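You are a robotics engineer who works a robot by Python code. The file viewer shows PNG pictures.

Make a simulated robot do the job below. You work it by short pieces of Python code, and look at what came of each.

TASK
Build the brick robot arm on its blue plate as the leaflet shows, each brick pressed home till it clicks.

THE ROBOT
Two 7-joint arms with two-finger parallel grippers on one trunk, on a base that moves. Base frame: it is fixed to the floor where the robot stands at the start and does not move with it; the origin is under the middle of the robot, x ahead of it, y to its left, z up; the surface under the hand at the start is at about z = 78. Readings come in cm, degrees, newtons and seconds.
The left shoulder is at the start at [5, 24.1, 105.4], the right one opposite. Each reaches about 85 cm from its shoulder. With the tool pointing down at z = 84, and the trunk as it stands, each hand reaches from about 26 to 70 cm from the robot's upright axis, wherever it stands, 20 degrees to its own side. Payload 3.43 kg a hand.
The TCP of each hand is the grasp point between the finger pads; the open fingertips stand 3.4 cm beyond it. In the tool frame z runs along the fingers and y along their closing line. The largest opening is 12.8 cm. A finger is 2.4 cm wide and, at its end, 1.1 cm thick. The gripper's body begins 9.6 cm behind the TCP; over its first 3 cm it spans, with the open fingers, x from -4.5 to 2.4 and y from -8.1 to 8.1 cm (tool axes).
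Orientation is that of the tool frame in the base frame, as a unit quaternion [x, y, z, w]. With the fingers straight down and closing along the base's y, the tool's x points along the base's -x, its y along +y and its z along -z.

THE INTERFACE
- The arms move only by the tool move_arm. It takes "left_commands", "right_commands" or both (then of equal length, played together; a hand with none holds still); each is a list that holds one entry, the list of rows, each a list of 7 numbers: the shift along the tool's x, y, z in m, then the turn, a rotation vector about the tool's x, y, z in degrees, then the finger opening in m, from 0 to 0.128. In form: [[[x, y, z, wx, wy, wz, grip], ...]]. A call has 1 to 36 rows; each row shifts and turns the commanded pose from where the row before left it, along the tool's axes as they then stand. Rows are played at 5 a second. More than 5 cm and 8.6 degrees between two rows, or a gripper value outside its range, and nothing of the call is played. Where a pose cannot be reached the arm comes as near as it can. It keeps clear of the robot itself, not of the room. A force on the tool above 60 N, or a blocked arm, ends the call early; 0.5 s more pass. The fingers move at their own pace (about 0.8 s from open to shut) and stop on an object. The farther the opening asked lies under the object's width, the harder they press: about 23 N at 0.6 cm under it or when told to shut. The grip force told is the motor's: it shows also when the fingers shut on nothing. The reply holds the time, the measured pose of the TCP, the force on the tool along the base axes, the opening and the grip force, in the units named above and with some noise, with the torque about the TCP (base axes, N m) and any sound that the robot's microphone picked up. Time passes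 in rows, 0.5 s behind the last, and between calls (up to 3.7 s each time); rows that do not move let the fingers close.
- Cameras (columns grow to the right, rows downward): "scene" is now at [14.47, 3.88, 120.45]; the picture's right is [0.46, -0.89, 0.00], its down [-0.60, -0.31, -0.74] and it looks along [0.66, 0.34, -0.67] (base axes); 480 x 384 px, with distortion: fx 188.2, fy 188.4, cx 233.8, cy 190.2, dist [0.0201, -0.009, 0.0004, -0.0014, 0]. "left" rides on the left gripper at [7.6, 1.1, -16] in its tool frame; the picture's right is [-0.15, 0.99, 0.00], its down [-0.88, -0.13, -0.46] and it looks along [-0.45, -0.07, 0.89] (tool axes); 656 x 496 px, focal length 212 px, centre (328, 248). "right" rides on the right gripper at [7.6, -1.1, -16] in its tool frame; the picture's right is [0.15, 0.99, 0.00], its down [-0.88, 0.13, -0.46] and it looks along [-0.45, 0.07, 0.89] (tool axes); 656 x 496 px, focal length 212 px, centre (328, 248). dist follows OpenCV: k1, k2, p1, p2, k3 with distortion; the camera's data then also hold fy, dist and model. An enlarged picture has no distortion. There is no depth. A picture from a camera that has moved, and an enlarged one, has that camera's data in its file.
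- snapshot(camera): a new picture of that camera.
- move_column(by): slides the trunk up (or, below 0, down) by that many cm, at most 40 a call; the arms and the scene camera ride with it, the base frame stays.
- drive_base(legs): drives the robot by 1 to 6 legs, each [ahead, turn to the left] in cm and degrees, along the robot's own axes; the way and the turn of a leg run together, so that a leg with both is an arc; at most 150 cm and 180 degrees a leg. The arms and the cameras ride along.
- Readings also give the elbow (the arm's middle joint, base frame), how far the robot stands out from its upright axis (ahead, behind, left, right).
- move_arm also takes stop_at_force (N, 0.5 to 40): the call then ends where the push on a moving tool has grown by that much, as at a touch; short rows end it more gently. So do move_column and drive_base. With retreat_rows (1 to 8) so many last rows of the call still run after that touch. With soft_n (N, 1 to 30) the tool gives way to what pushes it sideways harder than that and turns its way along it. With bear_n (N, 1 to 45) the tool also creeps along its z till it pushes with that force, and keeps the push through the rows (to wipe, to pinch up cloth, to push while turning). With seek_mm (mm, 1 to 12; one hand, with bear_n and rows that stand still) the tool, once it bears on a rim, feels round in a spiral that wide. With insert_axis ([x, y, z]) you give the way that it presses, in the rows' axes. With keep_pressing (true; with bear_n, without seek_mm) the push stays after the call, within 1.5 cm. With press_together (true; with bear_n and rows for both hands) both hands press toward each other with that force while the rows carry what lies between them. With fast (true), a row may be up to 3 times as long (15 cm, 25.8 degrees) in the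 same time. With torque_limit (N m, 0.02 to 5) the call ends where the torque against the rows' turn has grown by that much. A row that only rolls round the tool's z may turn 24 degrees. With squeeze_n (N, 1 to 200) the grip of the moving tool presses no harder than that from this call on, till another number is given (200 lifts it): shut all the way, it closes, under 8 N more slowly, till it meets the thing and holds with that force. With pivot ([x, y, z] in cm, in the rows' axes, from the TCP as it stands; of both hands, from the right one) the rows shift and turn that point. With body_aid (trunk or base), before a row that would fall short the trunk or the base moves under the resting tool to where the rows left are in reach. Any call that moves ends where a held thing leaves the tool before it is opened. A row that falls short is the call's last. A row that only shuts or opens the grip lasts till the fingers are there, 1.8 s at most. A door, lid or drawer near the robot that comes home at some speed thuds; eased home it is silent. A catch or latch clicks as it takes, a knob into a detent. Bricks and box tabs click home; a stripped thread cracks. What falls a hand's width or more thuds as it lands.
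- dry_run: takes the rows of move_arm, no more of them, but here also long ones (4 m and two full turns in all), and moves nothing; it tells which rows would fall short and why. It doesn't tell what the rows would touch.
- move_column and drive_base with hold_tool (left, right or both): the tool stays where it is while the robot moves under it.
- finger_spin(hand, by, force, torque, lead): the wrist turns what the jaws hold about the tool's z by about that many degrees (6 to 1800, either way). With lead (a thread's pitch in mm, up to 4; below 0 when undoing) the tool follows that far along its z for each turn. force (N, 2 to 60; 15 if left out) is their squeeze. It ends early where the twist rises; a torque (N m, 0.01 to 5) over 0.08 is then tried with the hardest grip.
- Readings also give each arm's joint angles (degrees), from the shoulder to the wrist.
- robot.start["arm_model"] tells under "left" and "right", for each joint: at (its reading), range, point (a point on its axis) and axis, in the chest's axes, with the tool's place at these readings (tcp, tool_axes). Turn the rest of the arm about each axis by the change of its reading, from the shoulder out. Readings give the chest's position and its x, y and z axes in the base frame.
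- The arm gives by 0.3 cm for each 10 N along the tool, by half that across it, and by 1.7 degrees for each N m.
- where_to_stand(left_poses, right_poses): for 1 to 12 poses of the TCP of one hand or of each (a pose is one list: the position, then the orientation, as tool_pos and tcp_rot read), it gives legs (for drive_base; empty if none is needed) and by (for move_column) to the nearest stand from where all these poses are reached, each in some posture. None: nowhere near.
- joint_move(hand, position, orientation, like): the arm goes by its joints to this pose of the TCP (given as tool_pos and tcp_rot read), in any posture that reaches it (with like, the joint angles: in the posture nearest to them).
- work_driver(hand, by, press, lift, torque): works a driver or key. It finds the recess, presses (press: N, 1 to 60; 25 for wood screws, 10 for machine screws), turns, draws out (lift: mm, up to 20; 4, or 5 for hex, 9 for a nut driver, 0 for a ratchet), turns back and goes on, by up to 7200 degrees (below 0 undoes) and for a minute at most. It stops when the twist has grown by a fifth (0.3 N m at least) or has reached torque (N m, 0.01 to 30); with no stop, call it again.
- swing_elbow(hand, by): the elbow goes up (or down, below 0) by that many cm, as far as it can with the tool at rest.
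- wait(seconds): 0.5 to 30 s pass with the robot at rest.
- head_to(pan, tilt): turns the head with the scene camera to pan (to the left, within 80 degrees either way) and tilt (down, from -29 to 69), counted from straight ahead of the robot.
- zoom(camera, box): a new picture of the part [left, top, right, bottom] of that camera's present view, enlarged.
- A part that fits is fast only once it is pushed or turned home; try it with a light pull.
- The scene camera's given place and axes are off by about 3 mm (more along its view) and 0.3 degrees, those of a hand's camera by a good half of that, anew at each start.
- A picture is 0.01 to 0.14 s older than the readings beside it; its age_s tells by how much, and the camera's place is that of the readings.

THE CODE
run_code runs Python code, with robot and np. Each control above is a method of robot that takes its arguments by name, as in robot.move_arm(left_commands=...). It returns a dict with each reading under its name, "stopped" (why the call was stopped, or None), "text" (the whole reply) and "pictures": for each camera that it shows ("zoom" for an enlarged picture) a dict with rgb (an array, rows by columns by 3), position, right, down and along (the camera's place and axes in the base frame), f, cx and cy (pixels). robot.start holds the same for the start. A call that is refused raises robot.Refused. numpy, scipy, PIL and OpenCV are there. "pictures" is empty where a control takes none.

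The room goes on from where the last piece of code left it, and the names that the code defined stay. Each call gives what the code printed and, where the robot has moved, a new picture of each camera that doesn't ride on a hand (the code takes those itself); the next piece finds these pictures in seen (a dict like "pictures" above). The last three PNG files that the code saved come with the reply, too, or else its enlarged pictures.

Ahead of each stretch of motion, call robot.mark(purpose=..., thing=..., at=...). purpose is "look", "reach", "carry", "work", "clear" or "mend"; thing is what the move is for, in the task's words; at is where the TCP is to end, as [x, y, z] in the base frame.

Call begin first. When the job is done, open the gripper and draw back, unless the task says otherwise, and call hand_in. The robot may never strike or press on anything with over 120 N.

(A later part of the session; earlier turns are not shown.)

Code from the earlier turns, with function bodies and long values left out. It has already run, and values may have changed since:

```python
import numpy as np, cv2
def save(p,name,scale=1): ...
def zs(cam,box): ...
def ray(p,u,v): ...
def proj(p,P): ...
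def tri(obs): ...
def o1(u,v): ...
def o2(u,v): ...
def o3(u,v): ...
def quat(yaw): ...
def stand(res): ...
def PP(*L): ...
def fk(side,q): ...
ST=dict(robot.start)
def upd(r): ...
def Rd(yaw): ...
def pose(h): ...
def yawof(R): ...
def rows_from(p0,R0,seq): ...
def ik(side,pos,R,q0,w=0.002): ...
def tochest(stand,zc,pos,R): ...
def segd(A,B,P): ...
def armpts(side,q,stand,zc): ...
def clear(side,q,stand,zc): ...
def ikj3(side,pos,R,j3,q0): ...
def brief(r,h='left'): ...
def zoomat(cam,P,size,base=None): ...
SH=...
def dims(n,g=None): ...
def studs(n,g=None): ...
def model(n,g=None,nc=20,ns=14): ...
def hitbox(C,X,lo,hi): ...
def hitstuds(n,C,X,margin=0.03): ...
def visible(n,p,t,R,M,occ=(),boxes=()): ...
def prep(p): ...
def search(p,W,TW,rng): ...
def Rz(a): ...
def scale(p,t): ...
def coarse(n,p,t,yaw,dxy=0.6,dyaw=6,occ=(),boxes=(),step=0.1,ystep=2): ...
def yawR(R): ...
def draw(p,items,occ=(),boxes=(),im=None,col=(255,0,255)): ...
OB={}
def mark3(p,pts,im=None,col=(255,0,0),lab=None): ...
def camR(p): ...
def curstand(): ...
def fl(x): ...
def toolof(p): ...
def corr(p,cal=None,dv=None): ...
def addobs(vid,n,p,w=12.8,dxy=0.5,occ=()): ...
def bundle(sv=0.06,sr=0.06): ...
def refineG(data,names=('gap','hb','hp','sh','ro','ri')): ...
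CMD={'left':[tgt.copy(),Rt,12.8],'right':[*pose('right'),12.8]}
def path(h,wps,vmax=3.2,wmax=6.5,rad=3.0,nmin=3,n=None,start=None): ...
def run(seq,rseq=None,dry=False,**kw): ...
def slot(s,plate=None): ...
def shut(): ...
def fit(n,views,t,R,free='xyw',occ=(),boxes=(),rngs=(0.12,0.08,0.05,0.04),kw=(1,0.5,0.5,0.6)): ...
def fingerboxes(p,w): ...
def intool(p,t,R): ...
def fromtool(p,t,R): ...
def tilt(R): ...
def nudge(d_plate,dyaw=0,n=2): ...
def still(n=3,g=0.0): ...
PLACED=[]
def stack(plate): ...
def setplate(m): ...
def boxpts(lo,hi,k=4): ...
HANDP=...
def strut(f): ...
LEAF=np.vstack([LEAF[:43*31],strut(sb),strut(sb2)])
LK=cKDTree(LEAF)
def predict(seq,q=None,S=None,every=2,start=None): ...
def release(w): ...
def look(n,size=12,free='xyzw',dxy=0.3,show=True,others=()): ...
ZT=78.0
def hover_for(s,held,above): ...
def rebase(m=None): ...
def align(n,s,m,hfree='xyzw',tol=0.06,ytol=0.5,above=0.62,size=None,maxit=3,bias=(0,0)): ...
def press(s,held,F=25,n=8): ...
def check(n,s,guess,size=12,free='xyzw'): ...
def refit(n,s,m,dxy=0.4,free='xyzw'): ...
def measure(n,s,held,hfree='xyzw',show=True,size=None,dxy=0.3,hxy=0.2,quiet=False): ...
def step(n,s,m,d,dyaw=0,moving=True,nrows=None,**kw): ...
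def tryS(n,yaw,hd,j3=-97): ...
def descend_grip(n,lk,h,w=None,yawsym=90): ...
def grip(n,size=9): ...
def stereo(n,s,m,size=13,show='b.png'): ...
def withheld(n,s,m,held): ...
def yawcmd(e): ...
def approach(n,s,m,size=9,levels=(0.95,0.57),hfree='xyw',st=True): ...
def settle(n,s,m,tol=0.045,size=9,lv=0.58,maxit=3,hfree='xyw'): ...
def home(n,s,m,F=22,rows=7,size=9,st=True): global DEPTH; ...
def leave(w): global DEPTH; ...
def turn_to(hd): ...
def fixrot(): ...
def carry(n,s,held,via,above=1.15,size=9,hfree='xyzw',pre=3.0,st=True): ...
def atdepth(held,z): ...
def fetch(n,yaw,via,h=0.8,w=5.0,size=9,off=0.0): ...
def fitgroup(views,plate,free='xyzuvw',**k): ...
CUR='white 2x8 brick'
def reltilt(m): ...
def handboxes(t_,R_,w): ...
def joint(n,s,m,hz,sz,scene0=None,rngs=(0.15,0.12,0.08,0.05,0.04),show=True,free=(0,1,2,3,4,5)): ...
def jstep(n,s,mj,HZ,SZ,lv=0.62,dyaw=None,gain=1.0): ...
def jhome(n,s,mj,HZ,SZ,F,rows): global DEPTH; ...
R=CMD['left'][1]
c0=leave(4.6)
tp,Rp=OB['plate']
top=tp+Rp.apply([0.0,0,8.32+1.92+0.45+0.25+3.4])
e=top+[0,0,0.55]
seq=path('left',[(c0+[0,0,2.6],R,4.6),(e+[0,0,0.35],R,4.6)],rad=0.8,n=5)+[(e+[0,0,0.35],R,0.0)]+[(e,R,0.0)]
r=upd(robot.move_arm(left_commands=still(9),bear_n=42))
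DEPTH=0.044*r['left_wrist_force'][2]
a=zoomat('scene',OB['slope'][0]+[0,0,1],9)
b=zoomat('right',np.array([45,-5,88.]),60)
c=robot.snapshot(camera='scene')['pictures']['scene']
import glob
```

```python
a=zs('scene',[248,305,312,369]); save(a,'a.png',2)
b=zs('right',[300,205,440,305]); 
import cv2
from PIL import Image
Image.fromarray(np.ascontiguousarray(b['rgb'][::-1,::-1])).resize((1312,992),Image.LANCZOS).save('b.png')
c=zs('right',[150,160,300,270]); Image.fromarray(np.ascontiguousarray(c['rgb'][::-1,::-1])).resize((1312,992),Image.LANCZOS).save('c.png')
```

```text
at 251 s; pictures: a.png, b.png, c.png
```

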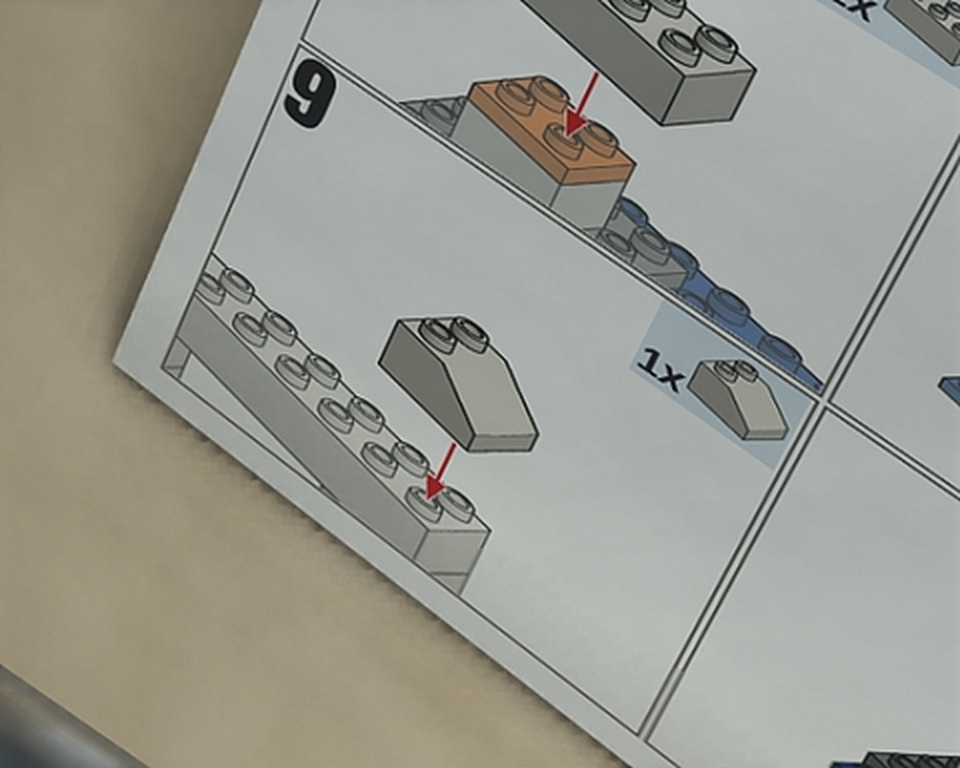

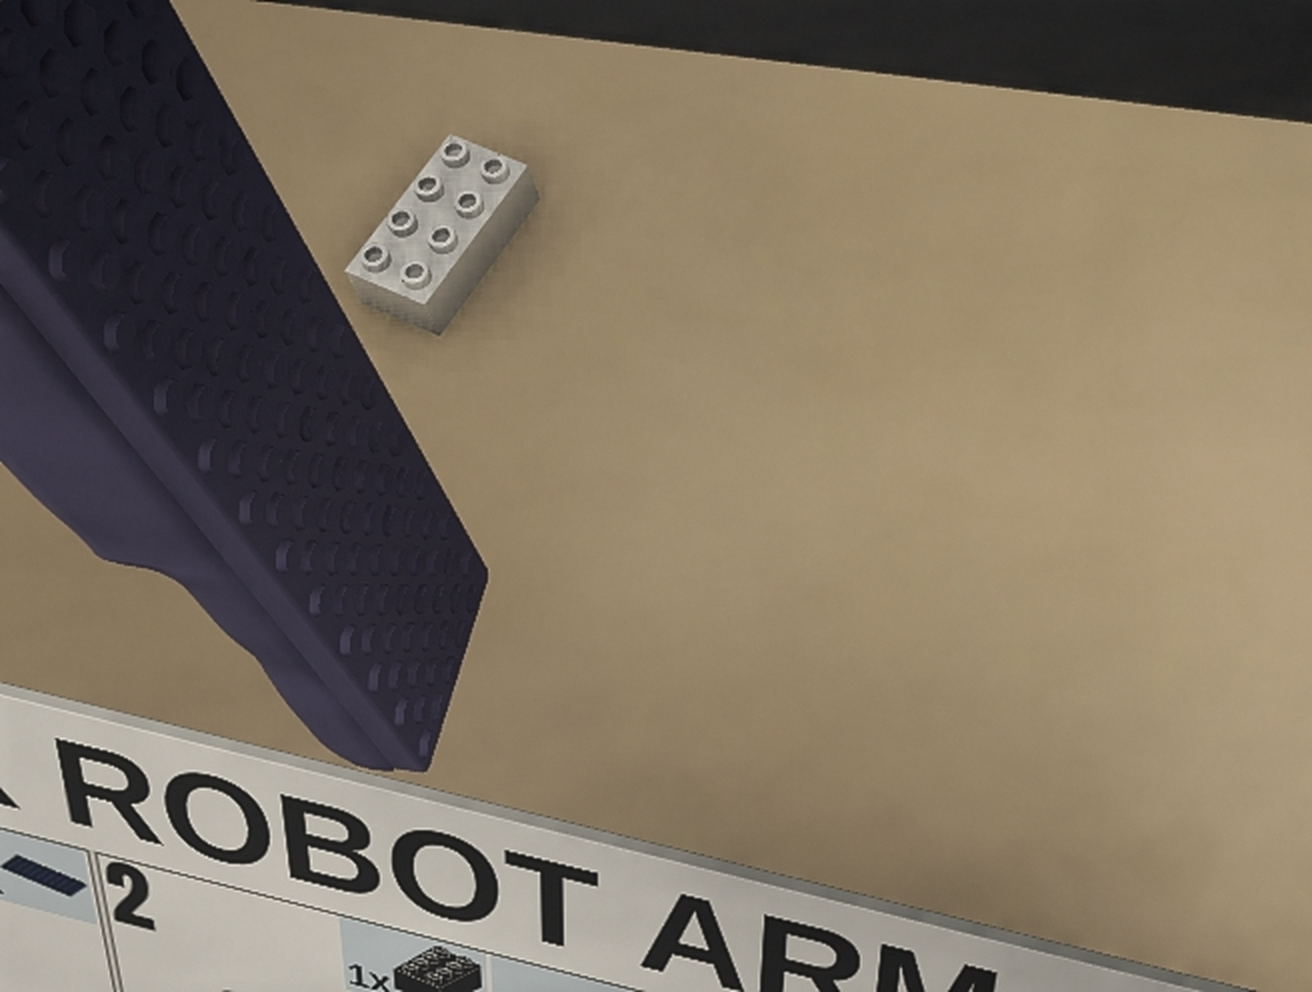

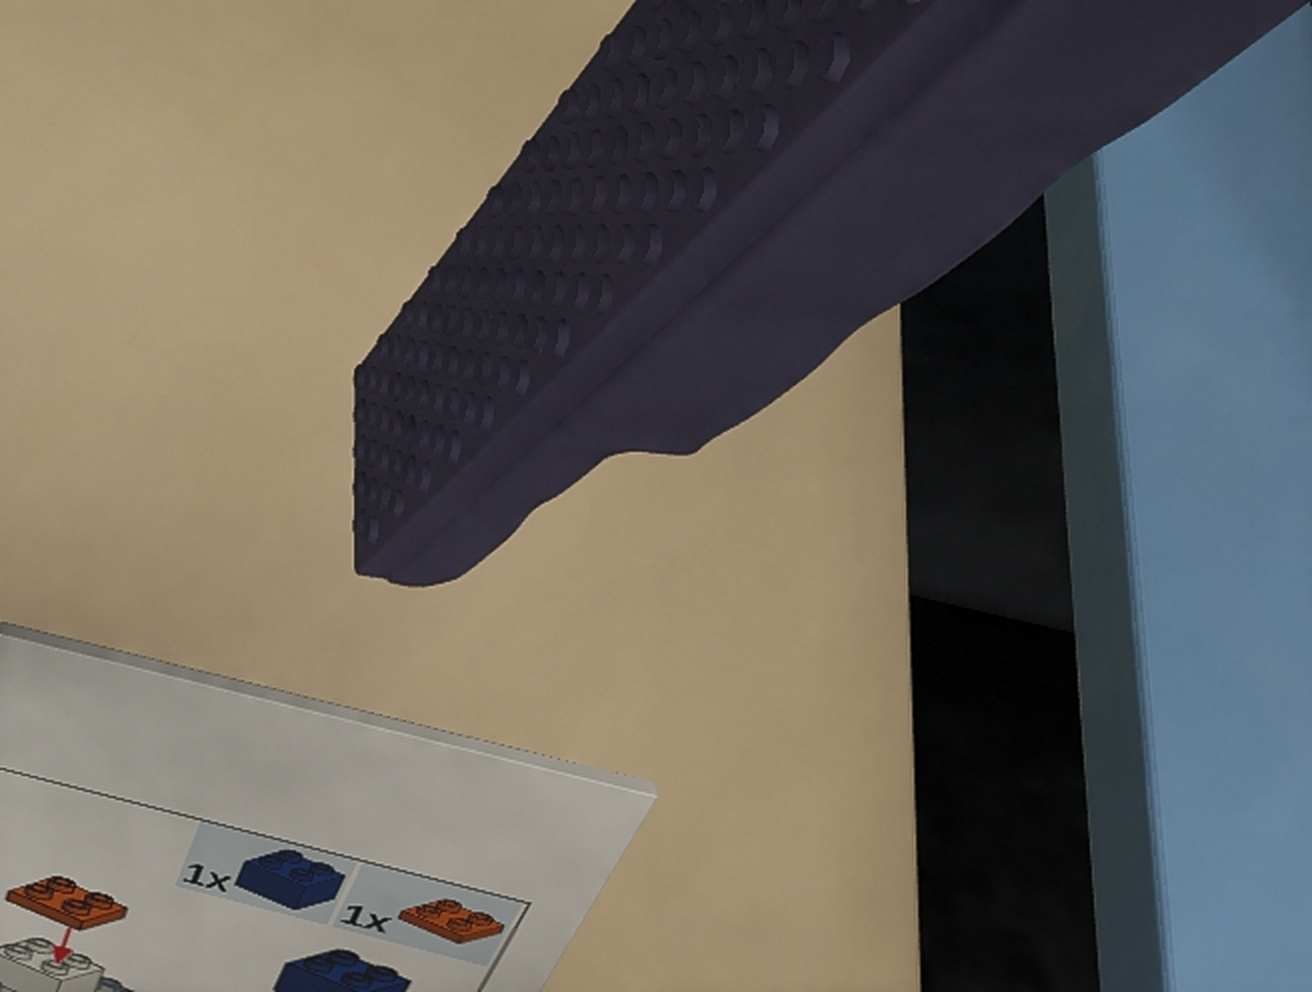

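```python
base=robot.snapshot(camera='right')['pictures']['right']
z=zoomat('right',np.array([45,-5,88.]),60)
def ray(p,u,v): return np.array(p['along'])+np.array(p['right'])*(u-p['cx'])/p['f']+np.array(p['down'])*(v-p['cy'])/p['f']
for nm,(u,v) in (('b.png',(372,252)),('c.png',(228,212))):
    q=proj(base,np.array([np.array(z['position'])+ray(z,u,v)*40]))[0]; print(q)
    pz=zs('right',[int(q[0]-54),int(q[1]-41),int(q[0]+54),int(q[1]+41)])
    Image.fromarray(np.ascontiguousarray(pz['rgb'][::-1,::-1])).resize((1312,992),Image.LANCZOS).save(nm)
```

```text
[382.709 129.761]
[313.758 110.614]
at 251 s; pictures: b.png, c.png
```

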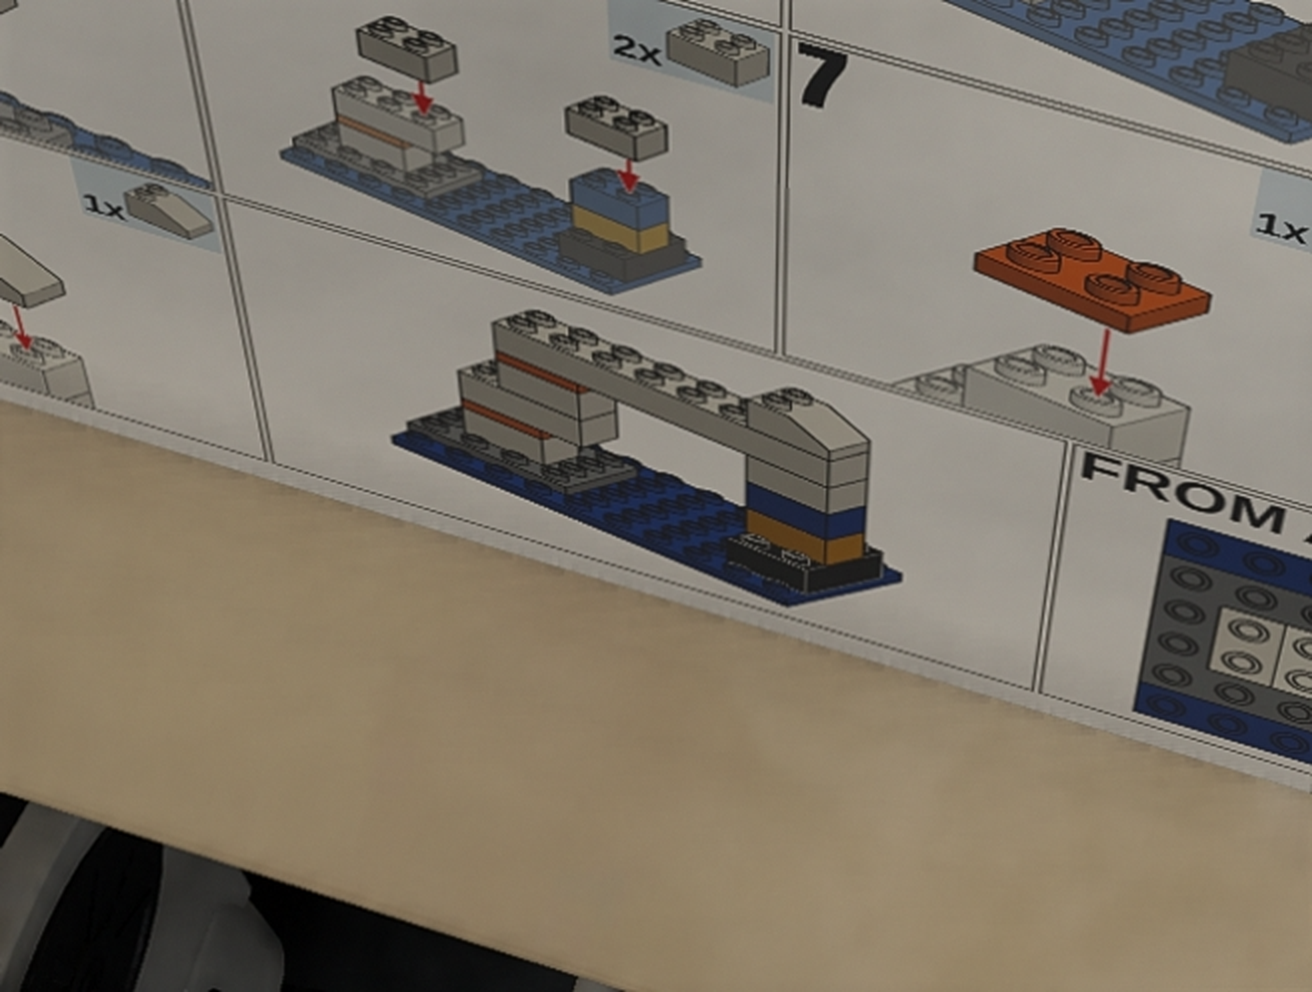

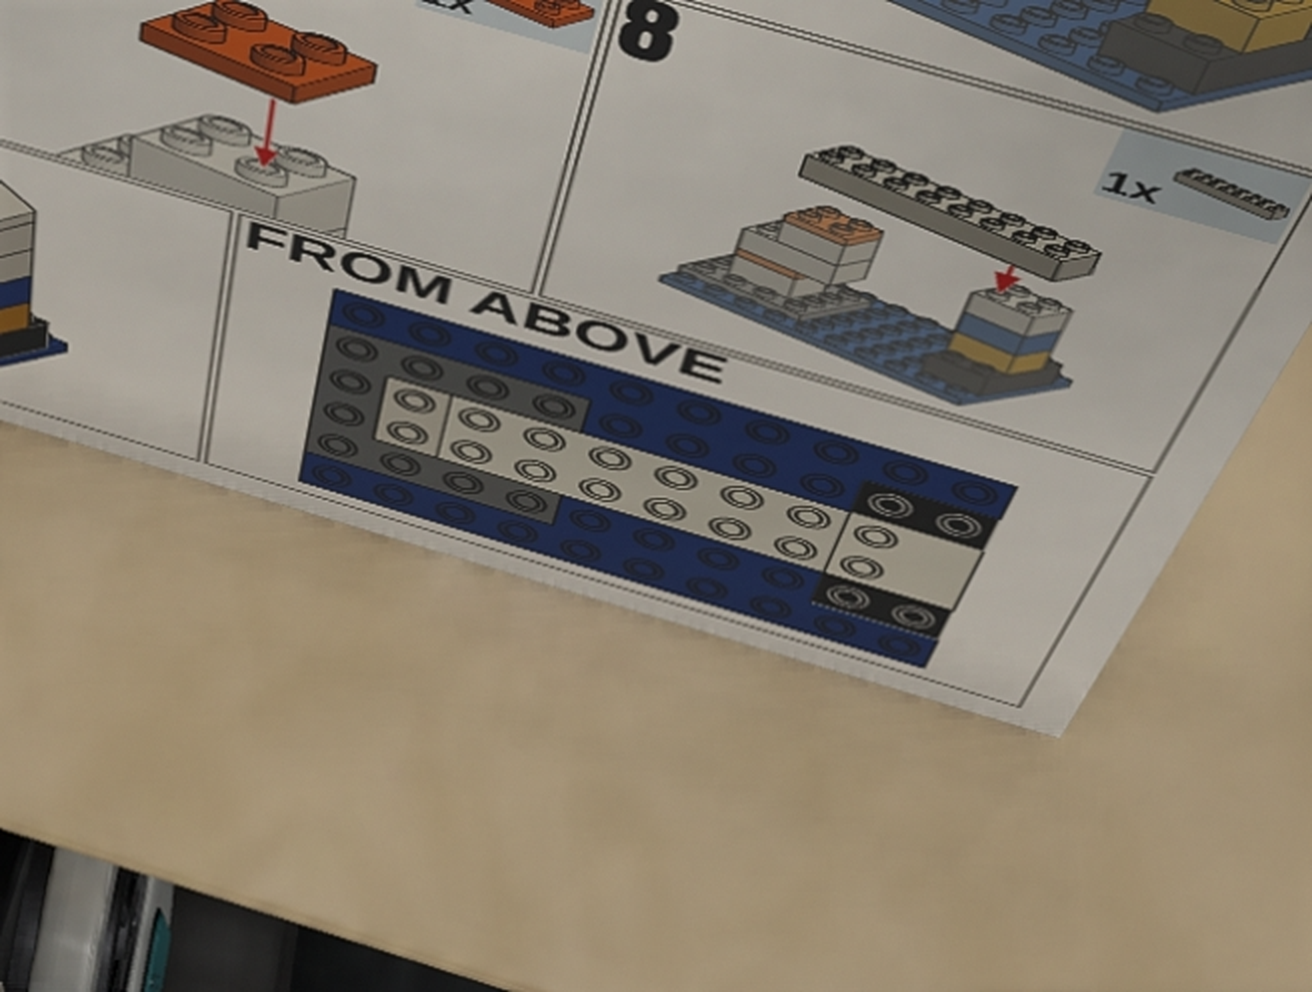

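```python
print(OB['slope'][0], yawR(OB['slope'][1]), SH['slope'])
c0=CMD['left'][0]+[0,0,DEPTH]
gR=Rd(-20.1); e=np.r_[OB['slope'][0][:2],ZT+3.4+0.55]-gR.apply([0.3,0,0]); print(e)
seq=path('left',[(c0+[0,0,2.5],Rd(-76.2),0),((62,37,94),Rd(-48),5),(e+[0,0,4.5],gR,5),(e,gR,5)],rad=2.5); print(len(seq)); predict(seq)
print(run(seq,dry=True))
print(robot.where_to_stand(left_poses=[fl(e)+list(map(float,gR.as_quat())), fl(slot('slope')[0]+[0,0,4])+list(map(float,Rd(-76.6).as_quat()))])['text'])
```

```text
[75.704 39.385 78.015] -20.13576821990632 (2, 2, 's')
[75.986 39.282 81.95 ]
15
  short 12 2.31
  short 14 2.69
  min clearance upper-arm axis 19.5, forearm axis 17.3, hand surface 10.2 end q [ 76.  -4. -90.   7.  87. -73. -23.] elbow [ 44.  35. 113.]
left hand would fall short: row 12, 13, 14 (row 12: the arm is stretched; short by 1.7 cm and 3.0 degrees; no clear posture reaches the last pose from here; it does with the base 10.0 cm ahead and 0.0 to the left; it does with the tool turned by [13.0, -27.0, 0.0] degrees about the base axes; with body_aid the robot looks for a place from which the rows are in reach)
legs: [[0.0, -90.0], [-7.5, 0.0], [0.0, 60.0]]
by: -10.0
at 251 s; pictures: scene
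```

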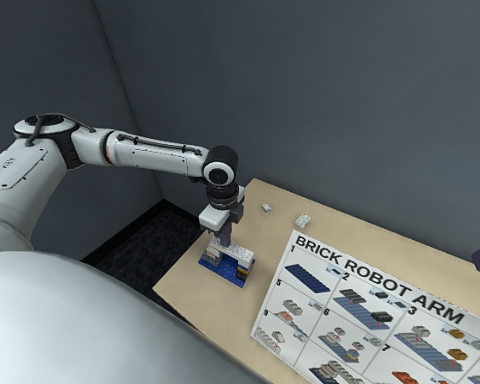

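```python
gR=Rd(-20.1); e=np.r_[OB['slope'][0][:2],ZT+3.4+0.55]
hv=slot('slope')[0]+[0,0,3.95]; pR=Rd(-76.6); print(hv)
S0,zc0=curstand()
def ev(S,zc,seq,q):
    mins=[99,99,99]; emax=0
    for p,R,g in seq:
        q,er=ik('left',*tochest(S,zc,p,R),q); W=armpts('left',q,S,zc); emax=max(emax,er)
        mins=np.minimum(mins,[segd(W[0],W[1],LEAF),segd(W[1],W[2],LEAF),LK.query(R.apply(HANDP)+p)[0].min()])
    return q,emax,mins
s1=path('left',[(c0+[0,0,2.5],Rd(-76.2),0),((62,37,94),Rd(-48),5),(e+[0,0,4.5],gR,5),(e,gR,5)],rad=2.5)
s2=path('left',[(e+[0,0,5],gR,0),((62,35,96.5),Rd(-55),0),(hv+[0,0,4],pR,0),(hv,pR,0)],start=(e,gR,0))
for hd,dz in((14.8,-6),(14.8,-9),(6,0),(3,0),(0,0),(8,-4)):
    S=(S0[0],S0[1],hd); q,e1,m1=ev(S,zc0+dz,s1,np.array(ST['left_joint angles'])); q2,e2,m2=ev(S,zc0+dz,s2,q)
    print(hd,dz,'pick',q.round(0),round(e1,2),m1.round(1),'| place',q2.round(0),round(e2,2),m2.round(1))
print([j['range'] for j in robot.start['arm_model']['left']['joints']] if 'joints' in robot.start['arm_model']['left'] else robot.start['arm_model']['left'])
```

```text
[49.418 29.404 92.205]
14.8 -6 pick [ 81.  -4. -90.   7.  88. -80. -23.] 1.58 [18.2 16.7 10.2] | place [ 87.  38. -84. 116.  89. -94. -14.] 1.46 [18.3 14.7  5.5]
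14.8 -9 pick [ 84.  -4. -91.   7.  90. -83. -23.] 1.29 [17.7 16.4 10.2] | place [ 91.  38. -84. 115.  94. -96. -14.] 1.21 [17.8 14.7  5.5]
6 0 pick [ 76.  12. -93.  21.  90. -75. -17.] 0.0 [21.6 19.1 10.2] | place [ 87.  50. -96. 124.  83. -84.  -9.] 0.0 [22.7 14.7  5.5]
3 0 pick [ 76.  22. -94.  34.  90. -75. -10.] 0.0 [24.5 19.1 10.2] | place [ 86.  55. -96. 126.  83. -84.  -8.] 0.0 [25.2 14.7  5.5]
0 0 pick [ 76.  29. -94.  43.  90. -74.  -6.] 0.0 [26.1 19.1 10.2] | place [ 86.  59. -96. 129.  82. -84.  -6.] 0.0 [26.7 14.7  5.5]
8 -4 pick [ 80.  10. -93.  22.  91. -79. -16.] 0.0 [21.2 19.1 10.2] | place [ 91.  48. -93. 122.  89. -88. -10.] 0.0 [22.  14.7  5.5]
{'at': [-21.45, 126.6, 31.85, 83.14, 123.16, -98.56, 12.73], 'range': [[-66.0, 170.0], [-23.0, 147.0], [-147.0, 147.0], [2.0, 144.0], [-164.0, 164.0], [-115.0, 115.0], [-172.0, 172.0]], 'point': [[5.0, 17.68, 0.0], [5.0, 24.12, 0.0], [7.03, 31.58, 5.16], [13.65, 48.37, 17.37], [23.12, 47.96, 19.89], [42.8, 43.54, 22.93], [42.8, 43.54, 17.43]], 'axis': [[0.0, -1.0, 0.0], [0.9307, 0.0, -0.3657], [-0.2181, -0.8028, -0.555], [0.2418, 0.5065, -0.8276], [-0.9648, 0.2166, -0.1493], [-0.219, -0.9757, -0.0003], [-0.0005, -0.0002, 1.0]], 'slides': [False, False, False, False, False, False, False], 'tcp': [42.81, 43.55, -0.67], 'tool_axes': [[-1.0, -0.0013, -0.0005], [-0.0013, 1.0, 0.0002], [0.0005, 0.0002, -1.0]]}
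at 251 s; pictures: none, as the robot has not moved
```

```python
c0=CMD['left'][0]+[0,0,DEPTH]
mid=np.array([64,38,94.5])
seq=path('left',[(c0+[0,0,3.2],CMD['left'][1],0),(mid,Rd(-45),5.2)],rad=2.0)
for p,R_,g in seq: print(p,round(yawof(R_),1),round(g,1))
predict(seq); print(run(seq,dry=True))
CUR='white slope brick'
robot.mark(purpose='reach',thing=CUR,at=fl(e))
r=run(seq); DEPTH=0
turn_to(3); rebase(); fixrot()
a=zoomat('left',OB['slope'][0]+[0,0,1],12); save(a,'a.png',1)
```

```text
[47.91  35.66  91.399] -76.0 0.0
[47.944 35.665 93.772] -76.0 0.0
[50.203 35.993 95.177] -71.6 0.7
[53.202 36.43  95.03 ] -65.8 1.7
[56.202 36.866 94.883] -60.0 2.7
[59.201 37.302 94.736] -54.3 3.6
[61.8   37.68  94.608] -49.2 4.5
[63.4   37.913 94.529] -46.2 5.0
[64.  38.  94.5] -45.0 5.2
  min clearance upper-arm axis 37.3, forearm axis 19.1, hand surface 10.8 end q [ 89.  29. -93.  75.  90. -86. -14.] elbow [ 37.  52. 120.]
every row is in reach
t 254.3 stopped None | pos [63.85, 38.01, 94.33] yaw -45.03 rot [0.383, 0.924, 0.001, 0.0] F [-0.2, -0.2, 0.3] M [-0.03, 0.01, 0.01] w 5.21 gf 0.0
   q [88.8, 30.3, -92.8, 77.1, 89.6, -86.4, -12.9] elbow [37.4, 52.06, 119.67] base [15.07, 6.9, 14.8] chest [15.2, 6.97, 120.42]
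   >> left joints allow a turn about the tool's z of: [150.0, -180.0]
   err vs cmd [-0.15  0.01 -0.17] [ 0.106 -0.044 -0.028] clr 20.8
t 256.9 stopped None | pos [63.71, 38.22, 94.38] yaw -45.03 rot [0.383, 0.924, 0.0, 0.001] F [0.2, -0.5, 0.4] M [-0.01, -0.02, 0.04] w 5.21 gf 0.0
   q [88.3, 50.5, -92.4, 92.0, 88.8, -86.2, -6.5] elbow [38.99, 55.33, 119.71] base [15.49, 7.15, 2.9] chest [15.19, 7.01, 120.54]
   tool vs cmd [-0.29  0.22 -0.12] [-0.044 -0.106 -0.028] right [52.96, -14.96, 118.42]
at 257 s; pictures: scene, a.png
```

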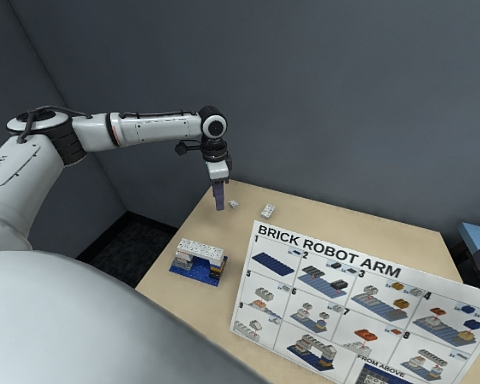

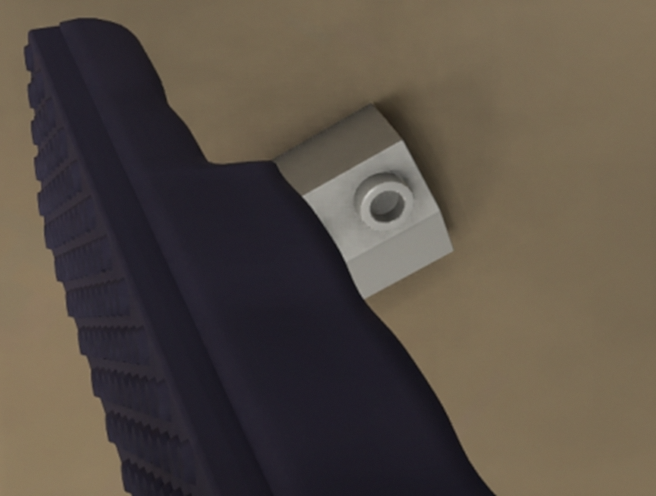

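```python
n='slope'; s='slope'
gR=Rd(-20.1); e=np.r_[OB[n][0][:2],ZT+3.4+0.65]
seq=path('left',[(e+[0,0,4.5],gR,5.2),(e,gR,5.2)],rad=2.5); print(len(seq)); predict(seq)
dr=run(seq,dry=True); print(dr)
if 'every row' in dr:
    robot.mark(purpose='reach',thing=CUR,at=fl(e))
    r=run(seq); lk=look(n,9,dxy=0.45); rebase(lk); OB[n]=(lk['t'],lk['R'])
```

```text
9
  min clearance upper-arm axis 24.9, forearm axis 22.6, hand surface 13.9 end q [ 76.  23. -93.  36.  89. -75.  -9.] elbow [ 47.  43. 113.]
every row is in reach
t 259.2 stopped None | pos [75.61, 39.26, 81.95] yaw -20.51 rot [0.178, 0.984, 0.0, 0.0] F [0.2, -0.3, -1.0] M [0.02, -0.01, 0.04] w 5.21 gf 0.0
   q [75.3, 22.5, -90.2, 36.4, 86.5, -75.7, -9.1] elbow [46.7, 43.04, 113.0] base [15.49, 7.15, 2.9] chest [15.19, 7.02, 120.54]
   >> left joints allow a turn about the tool's z of: [160.0, -180.0]
   err vs cmd [-0.094 -0.125 -0.1  ] [ 0.     0.    -0.407] clr 22.3
tool by pic [75.861 39.216 81.911] -20.42
  z fixed slope [75.687 39.294 78.015] -20.13 0.046 220 in tool [0.192 0.009 3.896] yaw 0.29
  z free  slope [75.676 39.299 78.052] -20.12 0.047 221 in tool [0.204 0.01  3.859] yaw 0.29
at 259 s; pictures: scene, a.png
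```

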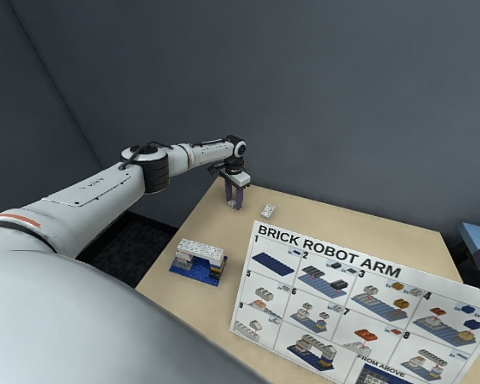

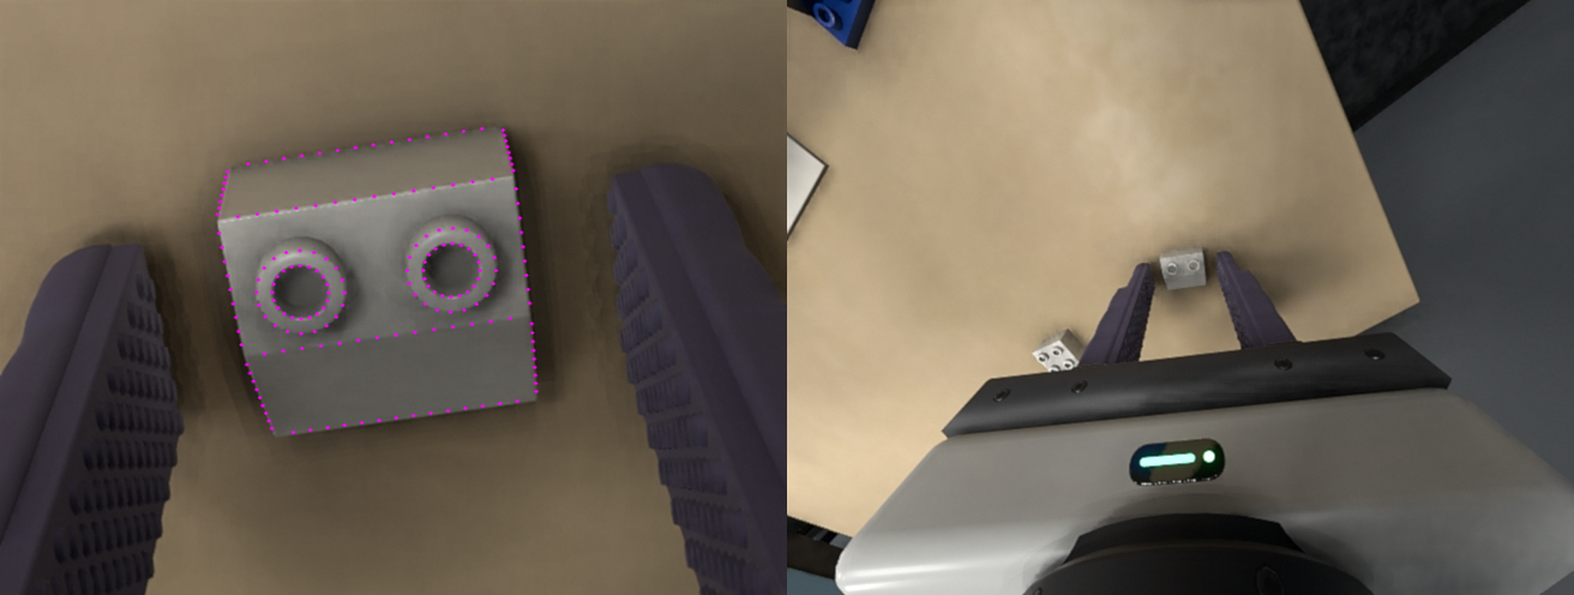

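```python
lk=grip(n,9); HELD=lk['free']
ts,Rs=slot(s); R=Rd(yawR(OB['plate'][1])); hv=ts+[0,0,1.15]-R.apply(HELD[0])
c0=CMD['left'][0].copy()
via=[(c0+[0,0,5],-20.1),((61,35,96.0),-55)]
seq=path('left',[(p,Rd(a),0) for p,a in via]+[(hv+[0,0,3.0],R,0),(hv,R,0)],vmax=3.0,rad=2.5); predict(seq); print(run(seq,dry=True))
for p,R_,g in seq: print(p,round(yawof(R_),1), OB['plate'][1].inv().apply(p-OB['plate'][0]-[0,0,3.9]))
```

```text
t 260.3 stopped None | pos [75.61, 39.27, 81.92] yaw -20.04 rot [0.174, 0.985, -0.001, -0.001] F [0.5, 0.0, 0.0] M [0.0, 0.0, -0.03] w 3.05 gf 23.1
   q [75.2, 22.6, -90.1, 36.5, 86.4, -75.7, -8.6] elbow [46.7, 43.04, 113.0] base [15.49, 7.15, 2.9] chest [15.19, 7.01, 120.54]
   >> left joints allow a turn about the tool's z of: [160.0, -180.0]
   err vs cmd [-0.126  0.032 -0.011] [-0.093  0.133  0.064] clr 22.4
tool by pic [75.821 39.236 81.974] -19.98
  z fixed slope [75.671 39.309 78.015] -19.99 0.043 174 in tool [0.163 0.016 3.959] yaw -0.02
  z free  slope [75.634 39.331 78.146] -19.94 0.052 174 in tool [0.205 0.024 3.828] yaw 0.04
  min clearance upper-arm axis 25.3, forearm axis 15.4, hand surface 5.7 end q [ 84.  55. -91. 127.  84. -87.  -7.] elbow [ 37.  57. 119.]
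every row is in reach
[75.716 39.253 82.97 ] -20.1 [ 2.913 27.865  1.055]
[75.647 39.233 85.267] -20.3 [ 2.917 27.793  3.352]
[74.273 38.836 87.756] -23.5 [ 2.985 26.365  5.841]
[71.878 38.144 89.308] -29.2 [ 3.103 23.874  7.393]
[69.446 37.441 90.804] -35.0 [ 3.223 21.345  8.889]
[67.013 36.738 92.3  ] -40.7 [ 3.343 18.817 10.385]
[64.581 36.035 93.797] -46.5 [ 3.463 16.288 11.882]
[62.127 35.3   95.236] -52.3 [ 3.609 13.73  13.321]
[59.508 34.237 95.991] -57.8 [ 4.037 10.936 14.076]
[56.876 32.93  96.083] -62.7 [ 4.698  8.073 14.168]
[54.248 31.611 96.136] -67.6 [ 5.372  5.211 14.221]
[51.621 30.292 96.187] -72.5 [ 6.046  2.349 14.272]
[49.574 29.265 95.367] -76.4 [ 6.571  0.12  13.452]
[49.442 29.199 93.821] -76.6 [ 6.605 -0.024 11.906]
[49.442 29.199 93.233] -76.6 [ 6.605 -0.024 11.318]
at 260 s; pictures: scene, a.png
```

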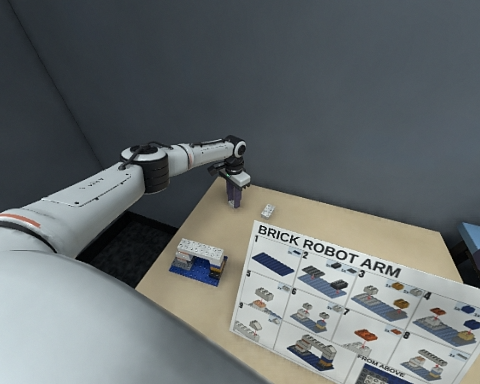

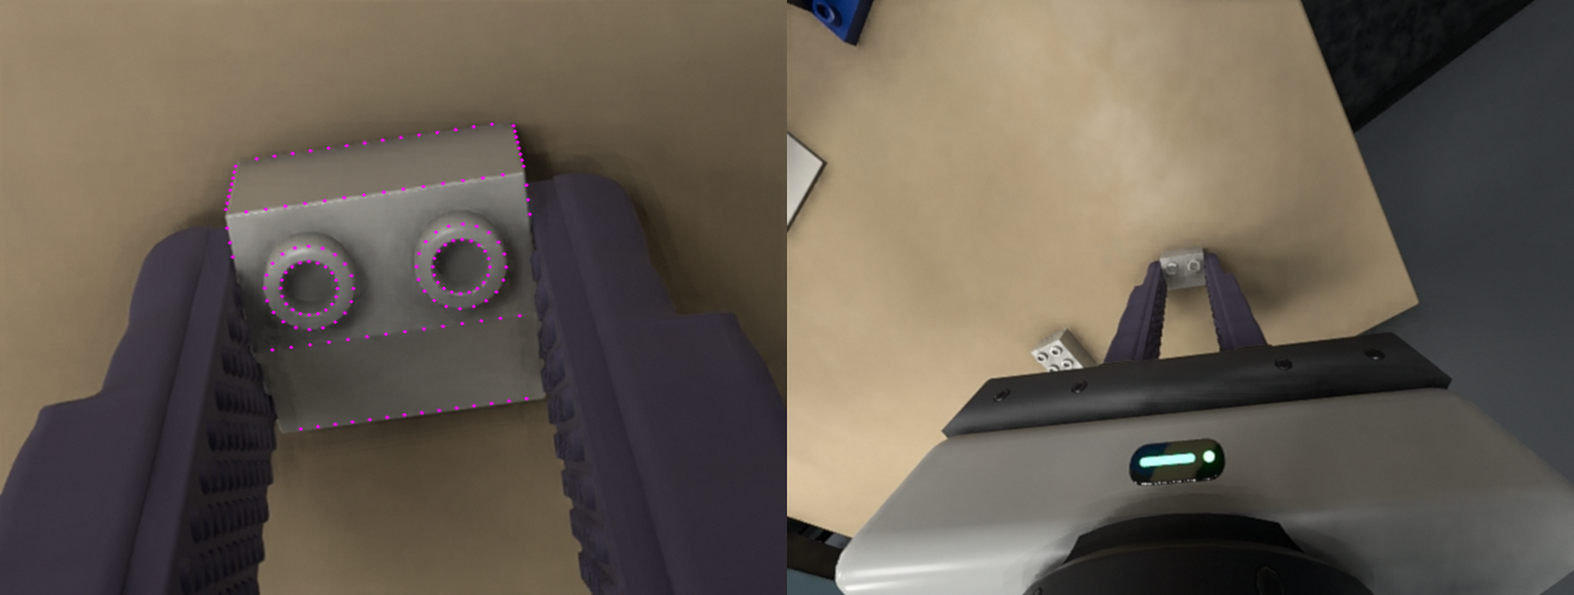

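```python
HELD=((lk['free'][0]+lk['fixed'][0])/2,lk['free'][1])
m=carry(n,s,HELD,via,above=1.1,size=9)
```

```text
15
  min clearance upper-arm axis 25.3, forearm axis 15.4, hand surface 5.7 end q [ 84.  55. -91. 127.  84. -87.  -7.] elbow [ 37.  57. 119.]
t 263.7 stopped None | pos [49.42, 29.14, 93.25] yaw -76.60 rot [0.62, 0.785, -0.001, -0.001] F [-0.4, -0.1, -0.6] M [0.01, 0.03, 0.01] w 3.05 gf 22.9
   q [86.9, 54.5, -94.5, 127.0, 84.5, -85.6, -6.9] elbow [37.36, 56.38, 119.28] base [15.49, 7.15, 2.9] chest [15.19, 7.01, 120.52]
   >> left joints allow a turn about the tool's z of: [160.0, -180.0]
   err vs cmd [-0.02  -0.08   0.002] [-0.019  0.161  0.036] clr 9.1
part in tool [0.226 0.021 3.744] yaw 0.20 tilt [-0.045  0.015] 0.076 177
plate [48.022 35.584 78.066] -76.26 0.092 2401 tip in plate [ 6.565 -0.084 11.495] | slot-part [ 0.061  0.062 -1.21 ] dyaw 0.14
stereo: plate offset [ 0.713  0.289 -0.653] 0.094 3630 | part pts 54 med 0.149 info 10.6 depth correction 0.088 -> in tool [0.194 0.018 3.832]
by stereo: slot-part [ 0.028  0.066 -1.122]
at 264 s; pictures: scene, a.png, b.png
```

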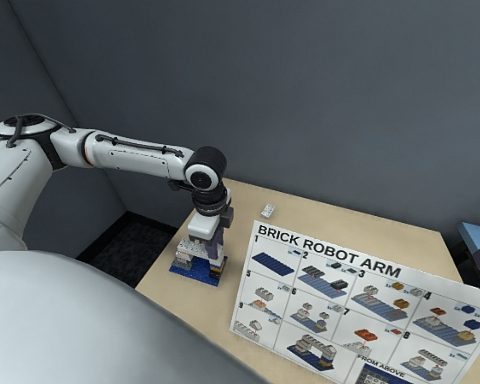

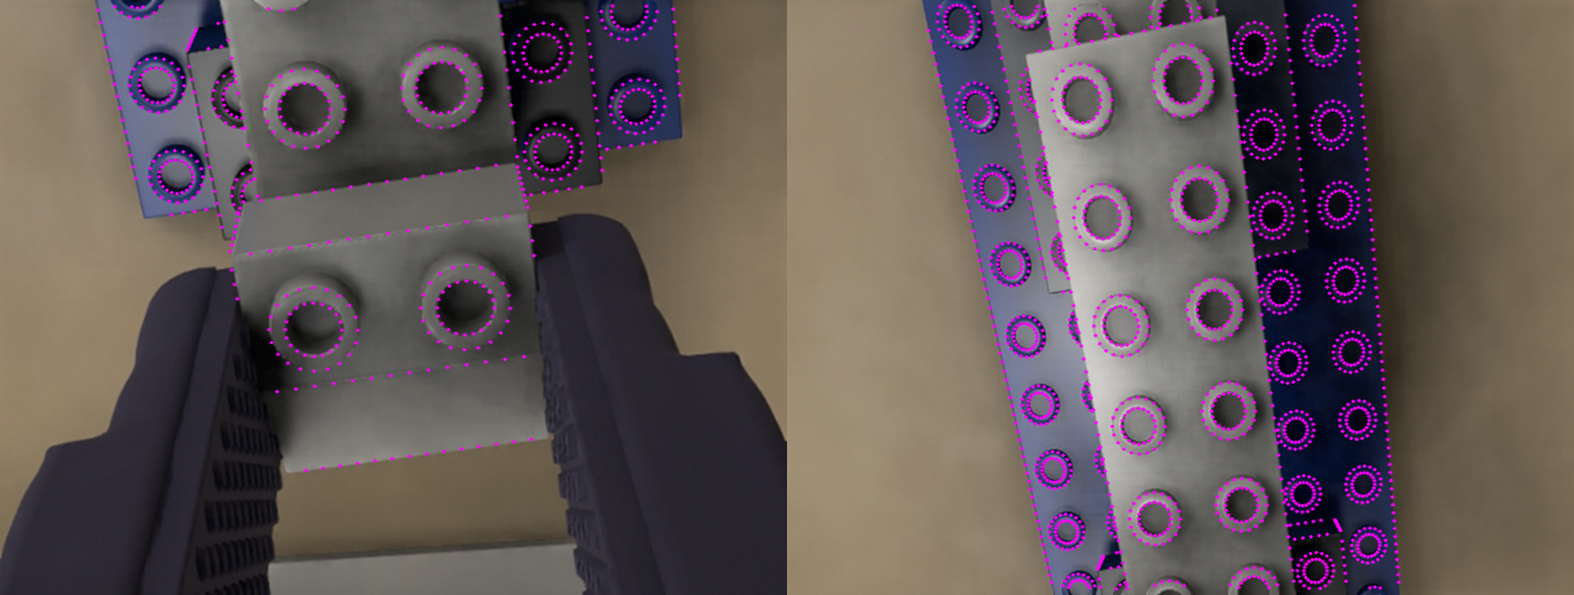

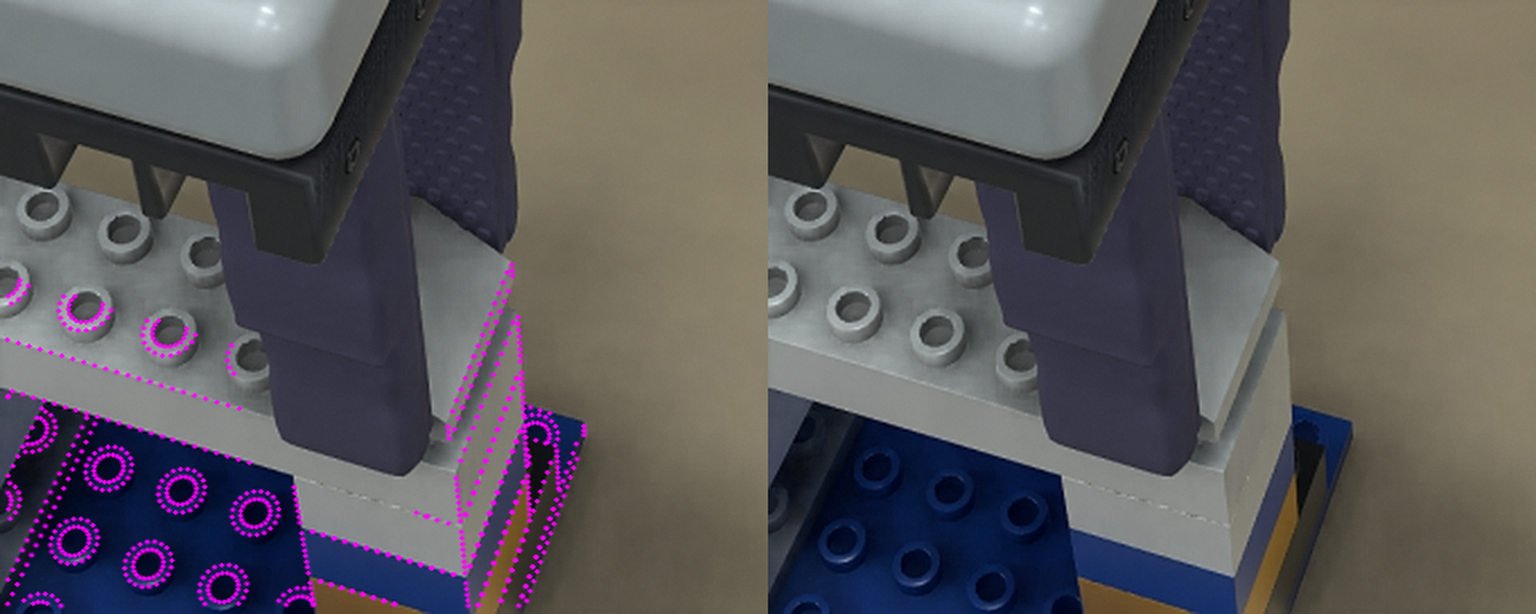

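```python
h=(m['hs'][0]+np.array([-0.008,0,0.025]),m['hs'][1])
m=withheld(n,s,m,h); print(m['d'])
m,ok=settle(n,s,m,tol=0.045,maxit=1); print(ok)
h2,_=stereo(n,s,m); print('by stereo',withheld(n,s,m,h2)['d'])
```

```text
[ 0.02   0.066 -1.097]
t 264.5 stopped None | pos [49.49, 29.27, 92.77] yaw -76.60 rot [0.62, 0.785, 0.0, -0.002] F [0.2, -0.3, 0.8] M [-0.05, -0.01, 0.0] w 3.05 gf 22.8
   q [86.3, 54.4, -94.7, 126.7, 83.8, -85.2, -7.1] elbow [37.27, 56.54, 119.23] base [15.49, 7.15, 2.9] chest [15.19, 7.01, 120.52]
   >> left joints allow a turn about the tool's z of: [160.0, -180.0]
   err vs cmd [-0.061  0.14   0.051] [0.142 0.18  0.036] clr 9.1
part in tool [0.196 0.027 3.857] yaw 0.04 tilt [-0.045  0.015] 0.05 179
plate [47.947 35.604 78.144] -76.32 0.083 2386 tip in plate [ 6.522  0.028 11.014] | slot-part [ 0.073 -0.056 -0.616] dyaw 0.26
   commanded [ 0.02   0.066 -0.517] achieved [-0.043  0.112 -0.481] dq [-0.6 -0.1 -0.2 -0.3 -0.7  0.4 -0.2]
False
stereo: plate offset [ 0.807  0.286 -0.761] 0.093 3644 | part pts 54 med 0.129 info 10.6 depth correction -0.002 -> in tool [0.197 0.028 3.855]
by stereo [ 0.074 -0.056 -0.618]
at 265 s; pictures: scene, a.png, b.png
```

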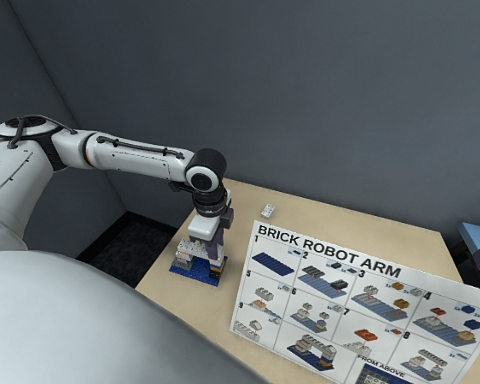

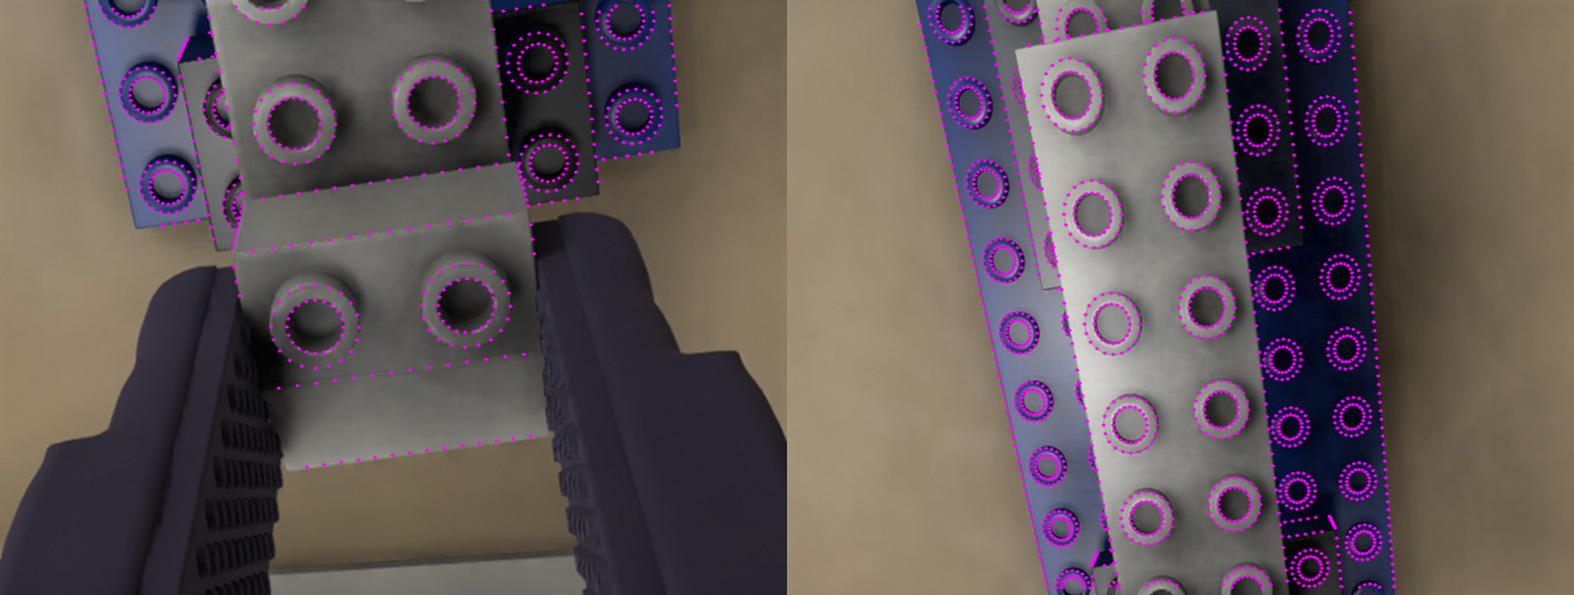

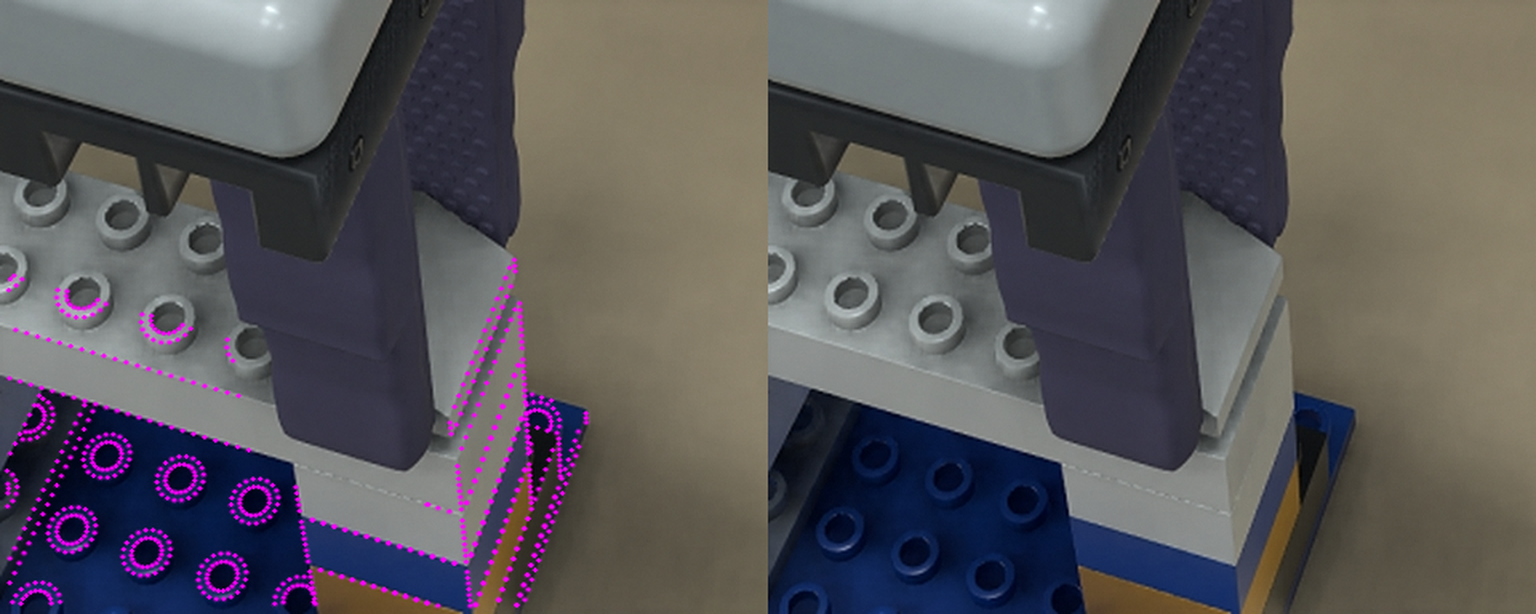

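```python
m,ok=settle(n,s,m,tol=0.045,maxit=1); print(ok)
h2,_=stereo(n,s,m,show=None); print('by stereo',withheld(n,s,m,h2)['d'])
```

```text
t 265.2 stopped None | pos [49.46, 29.1, 92.76] yaw -76.60 rot [0.62, 0.785, -0.001, -0.001] F [0.6, -0.7, -0.1] M [0.02, -0.01, -0.02] w 3.05 gf 23.0
   q [86.2, 54.3, -94.7, 126.8, 83.7, -85.2, -6.8] elbow [37.25, 56.46, 119.29] base [15.49, 7.15, 2.9] chest [15.19, 7.02, 120.52]
   >> left joints allow a turn about the tool's z of: [160.0, -180.0]
   err vs cmd [-0.025 -0.06  -0.036] [-0.019  0.161  0.036] clr 9.0
part in tool [0.196 0.027 3.857] yaw 0.06 tilt [-0.045  0.015] 0.048 176
plate [47.997 35.617 78.151] -76.27 0.096 2391 tip in plate [ 6.607 -0.043 11.035] | slot-part [-0.012  0.016 -0.637] dyaw 0.26
   commanded [ 0.073 -0.056  0.   ] achieved [ 0.085 -0.071  0.021] dq [-0.1 -0.1  0.   0.1 -0.1  0.   0.3]
True
stereo: plate offset [ 0.739  0.254 -0.738] 0.103 3607 | part pts 54 med 0.133 info 10.9 depth correction -0.014 -> in tool [0.201 0.027 3.843]
by stereo [-0.006  0.015 -0.651]
at 265 s; pictures: scene, a.png
```

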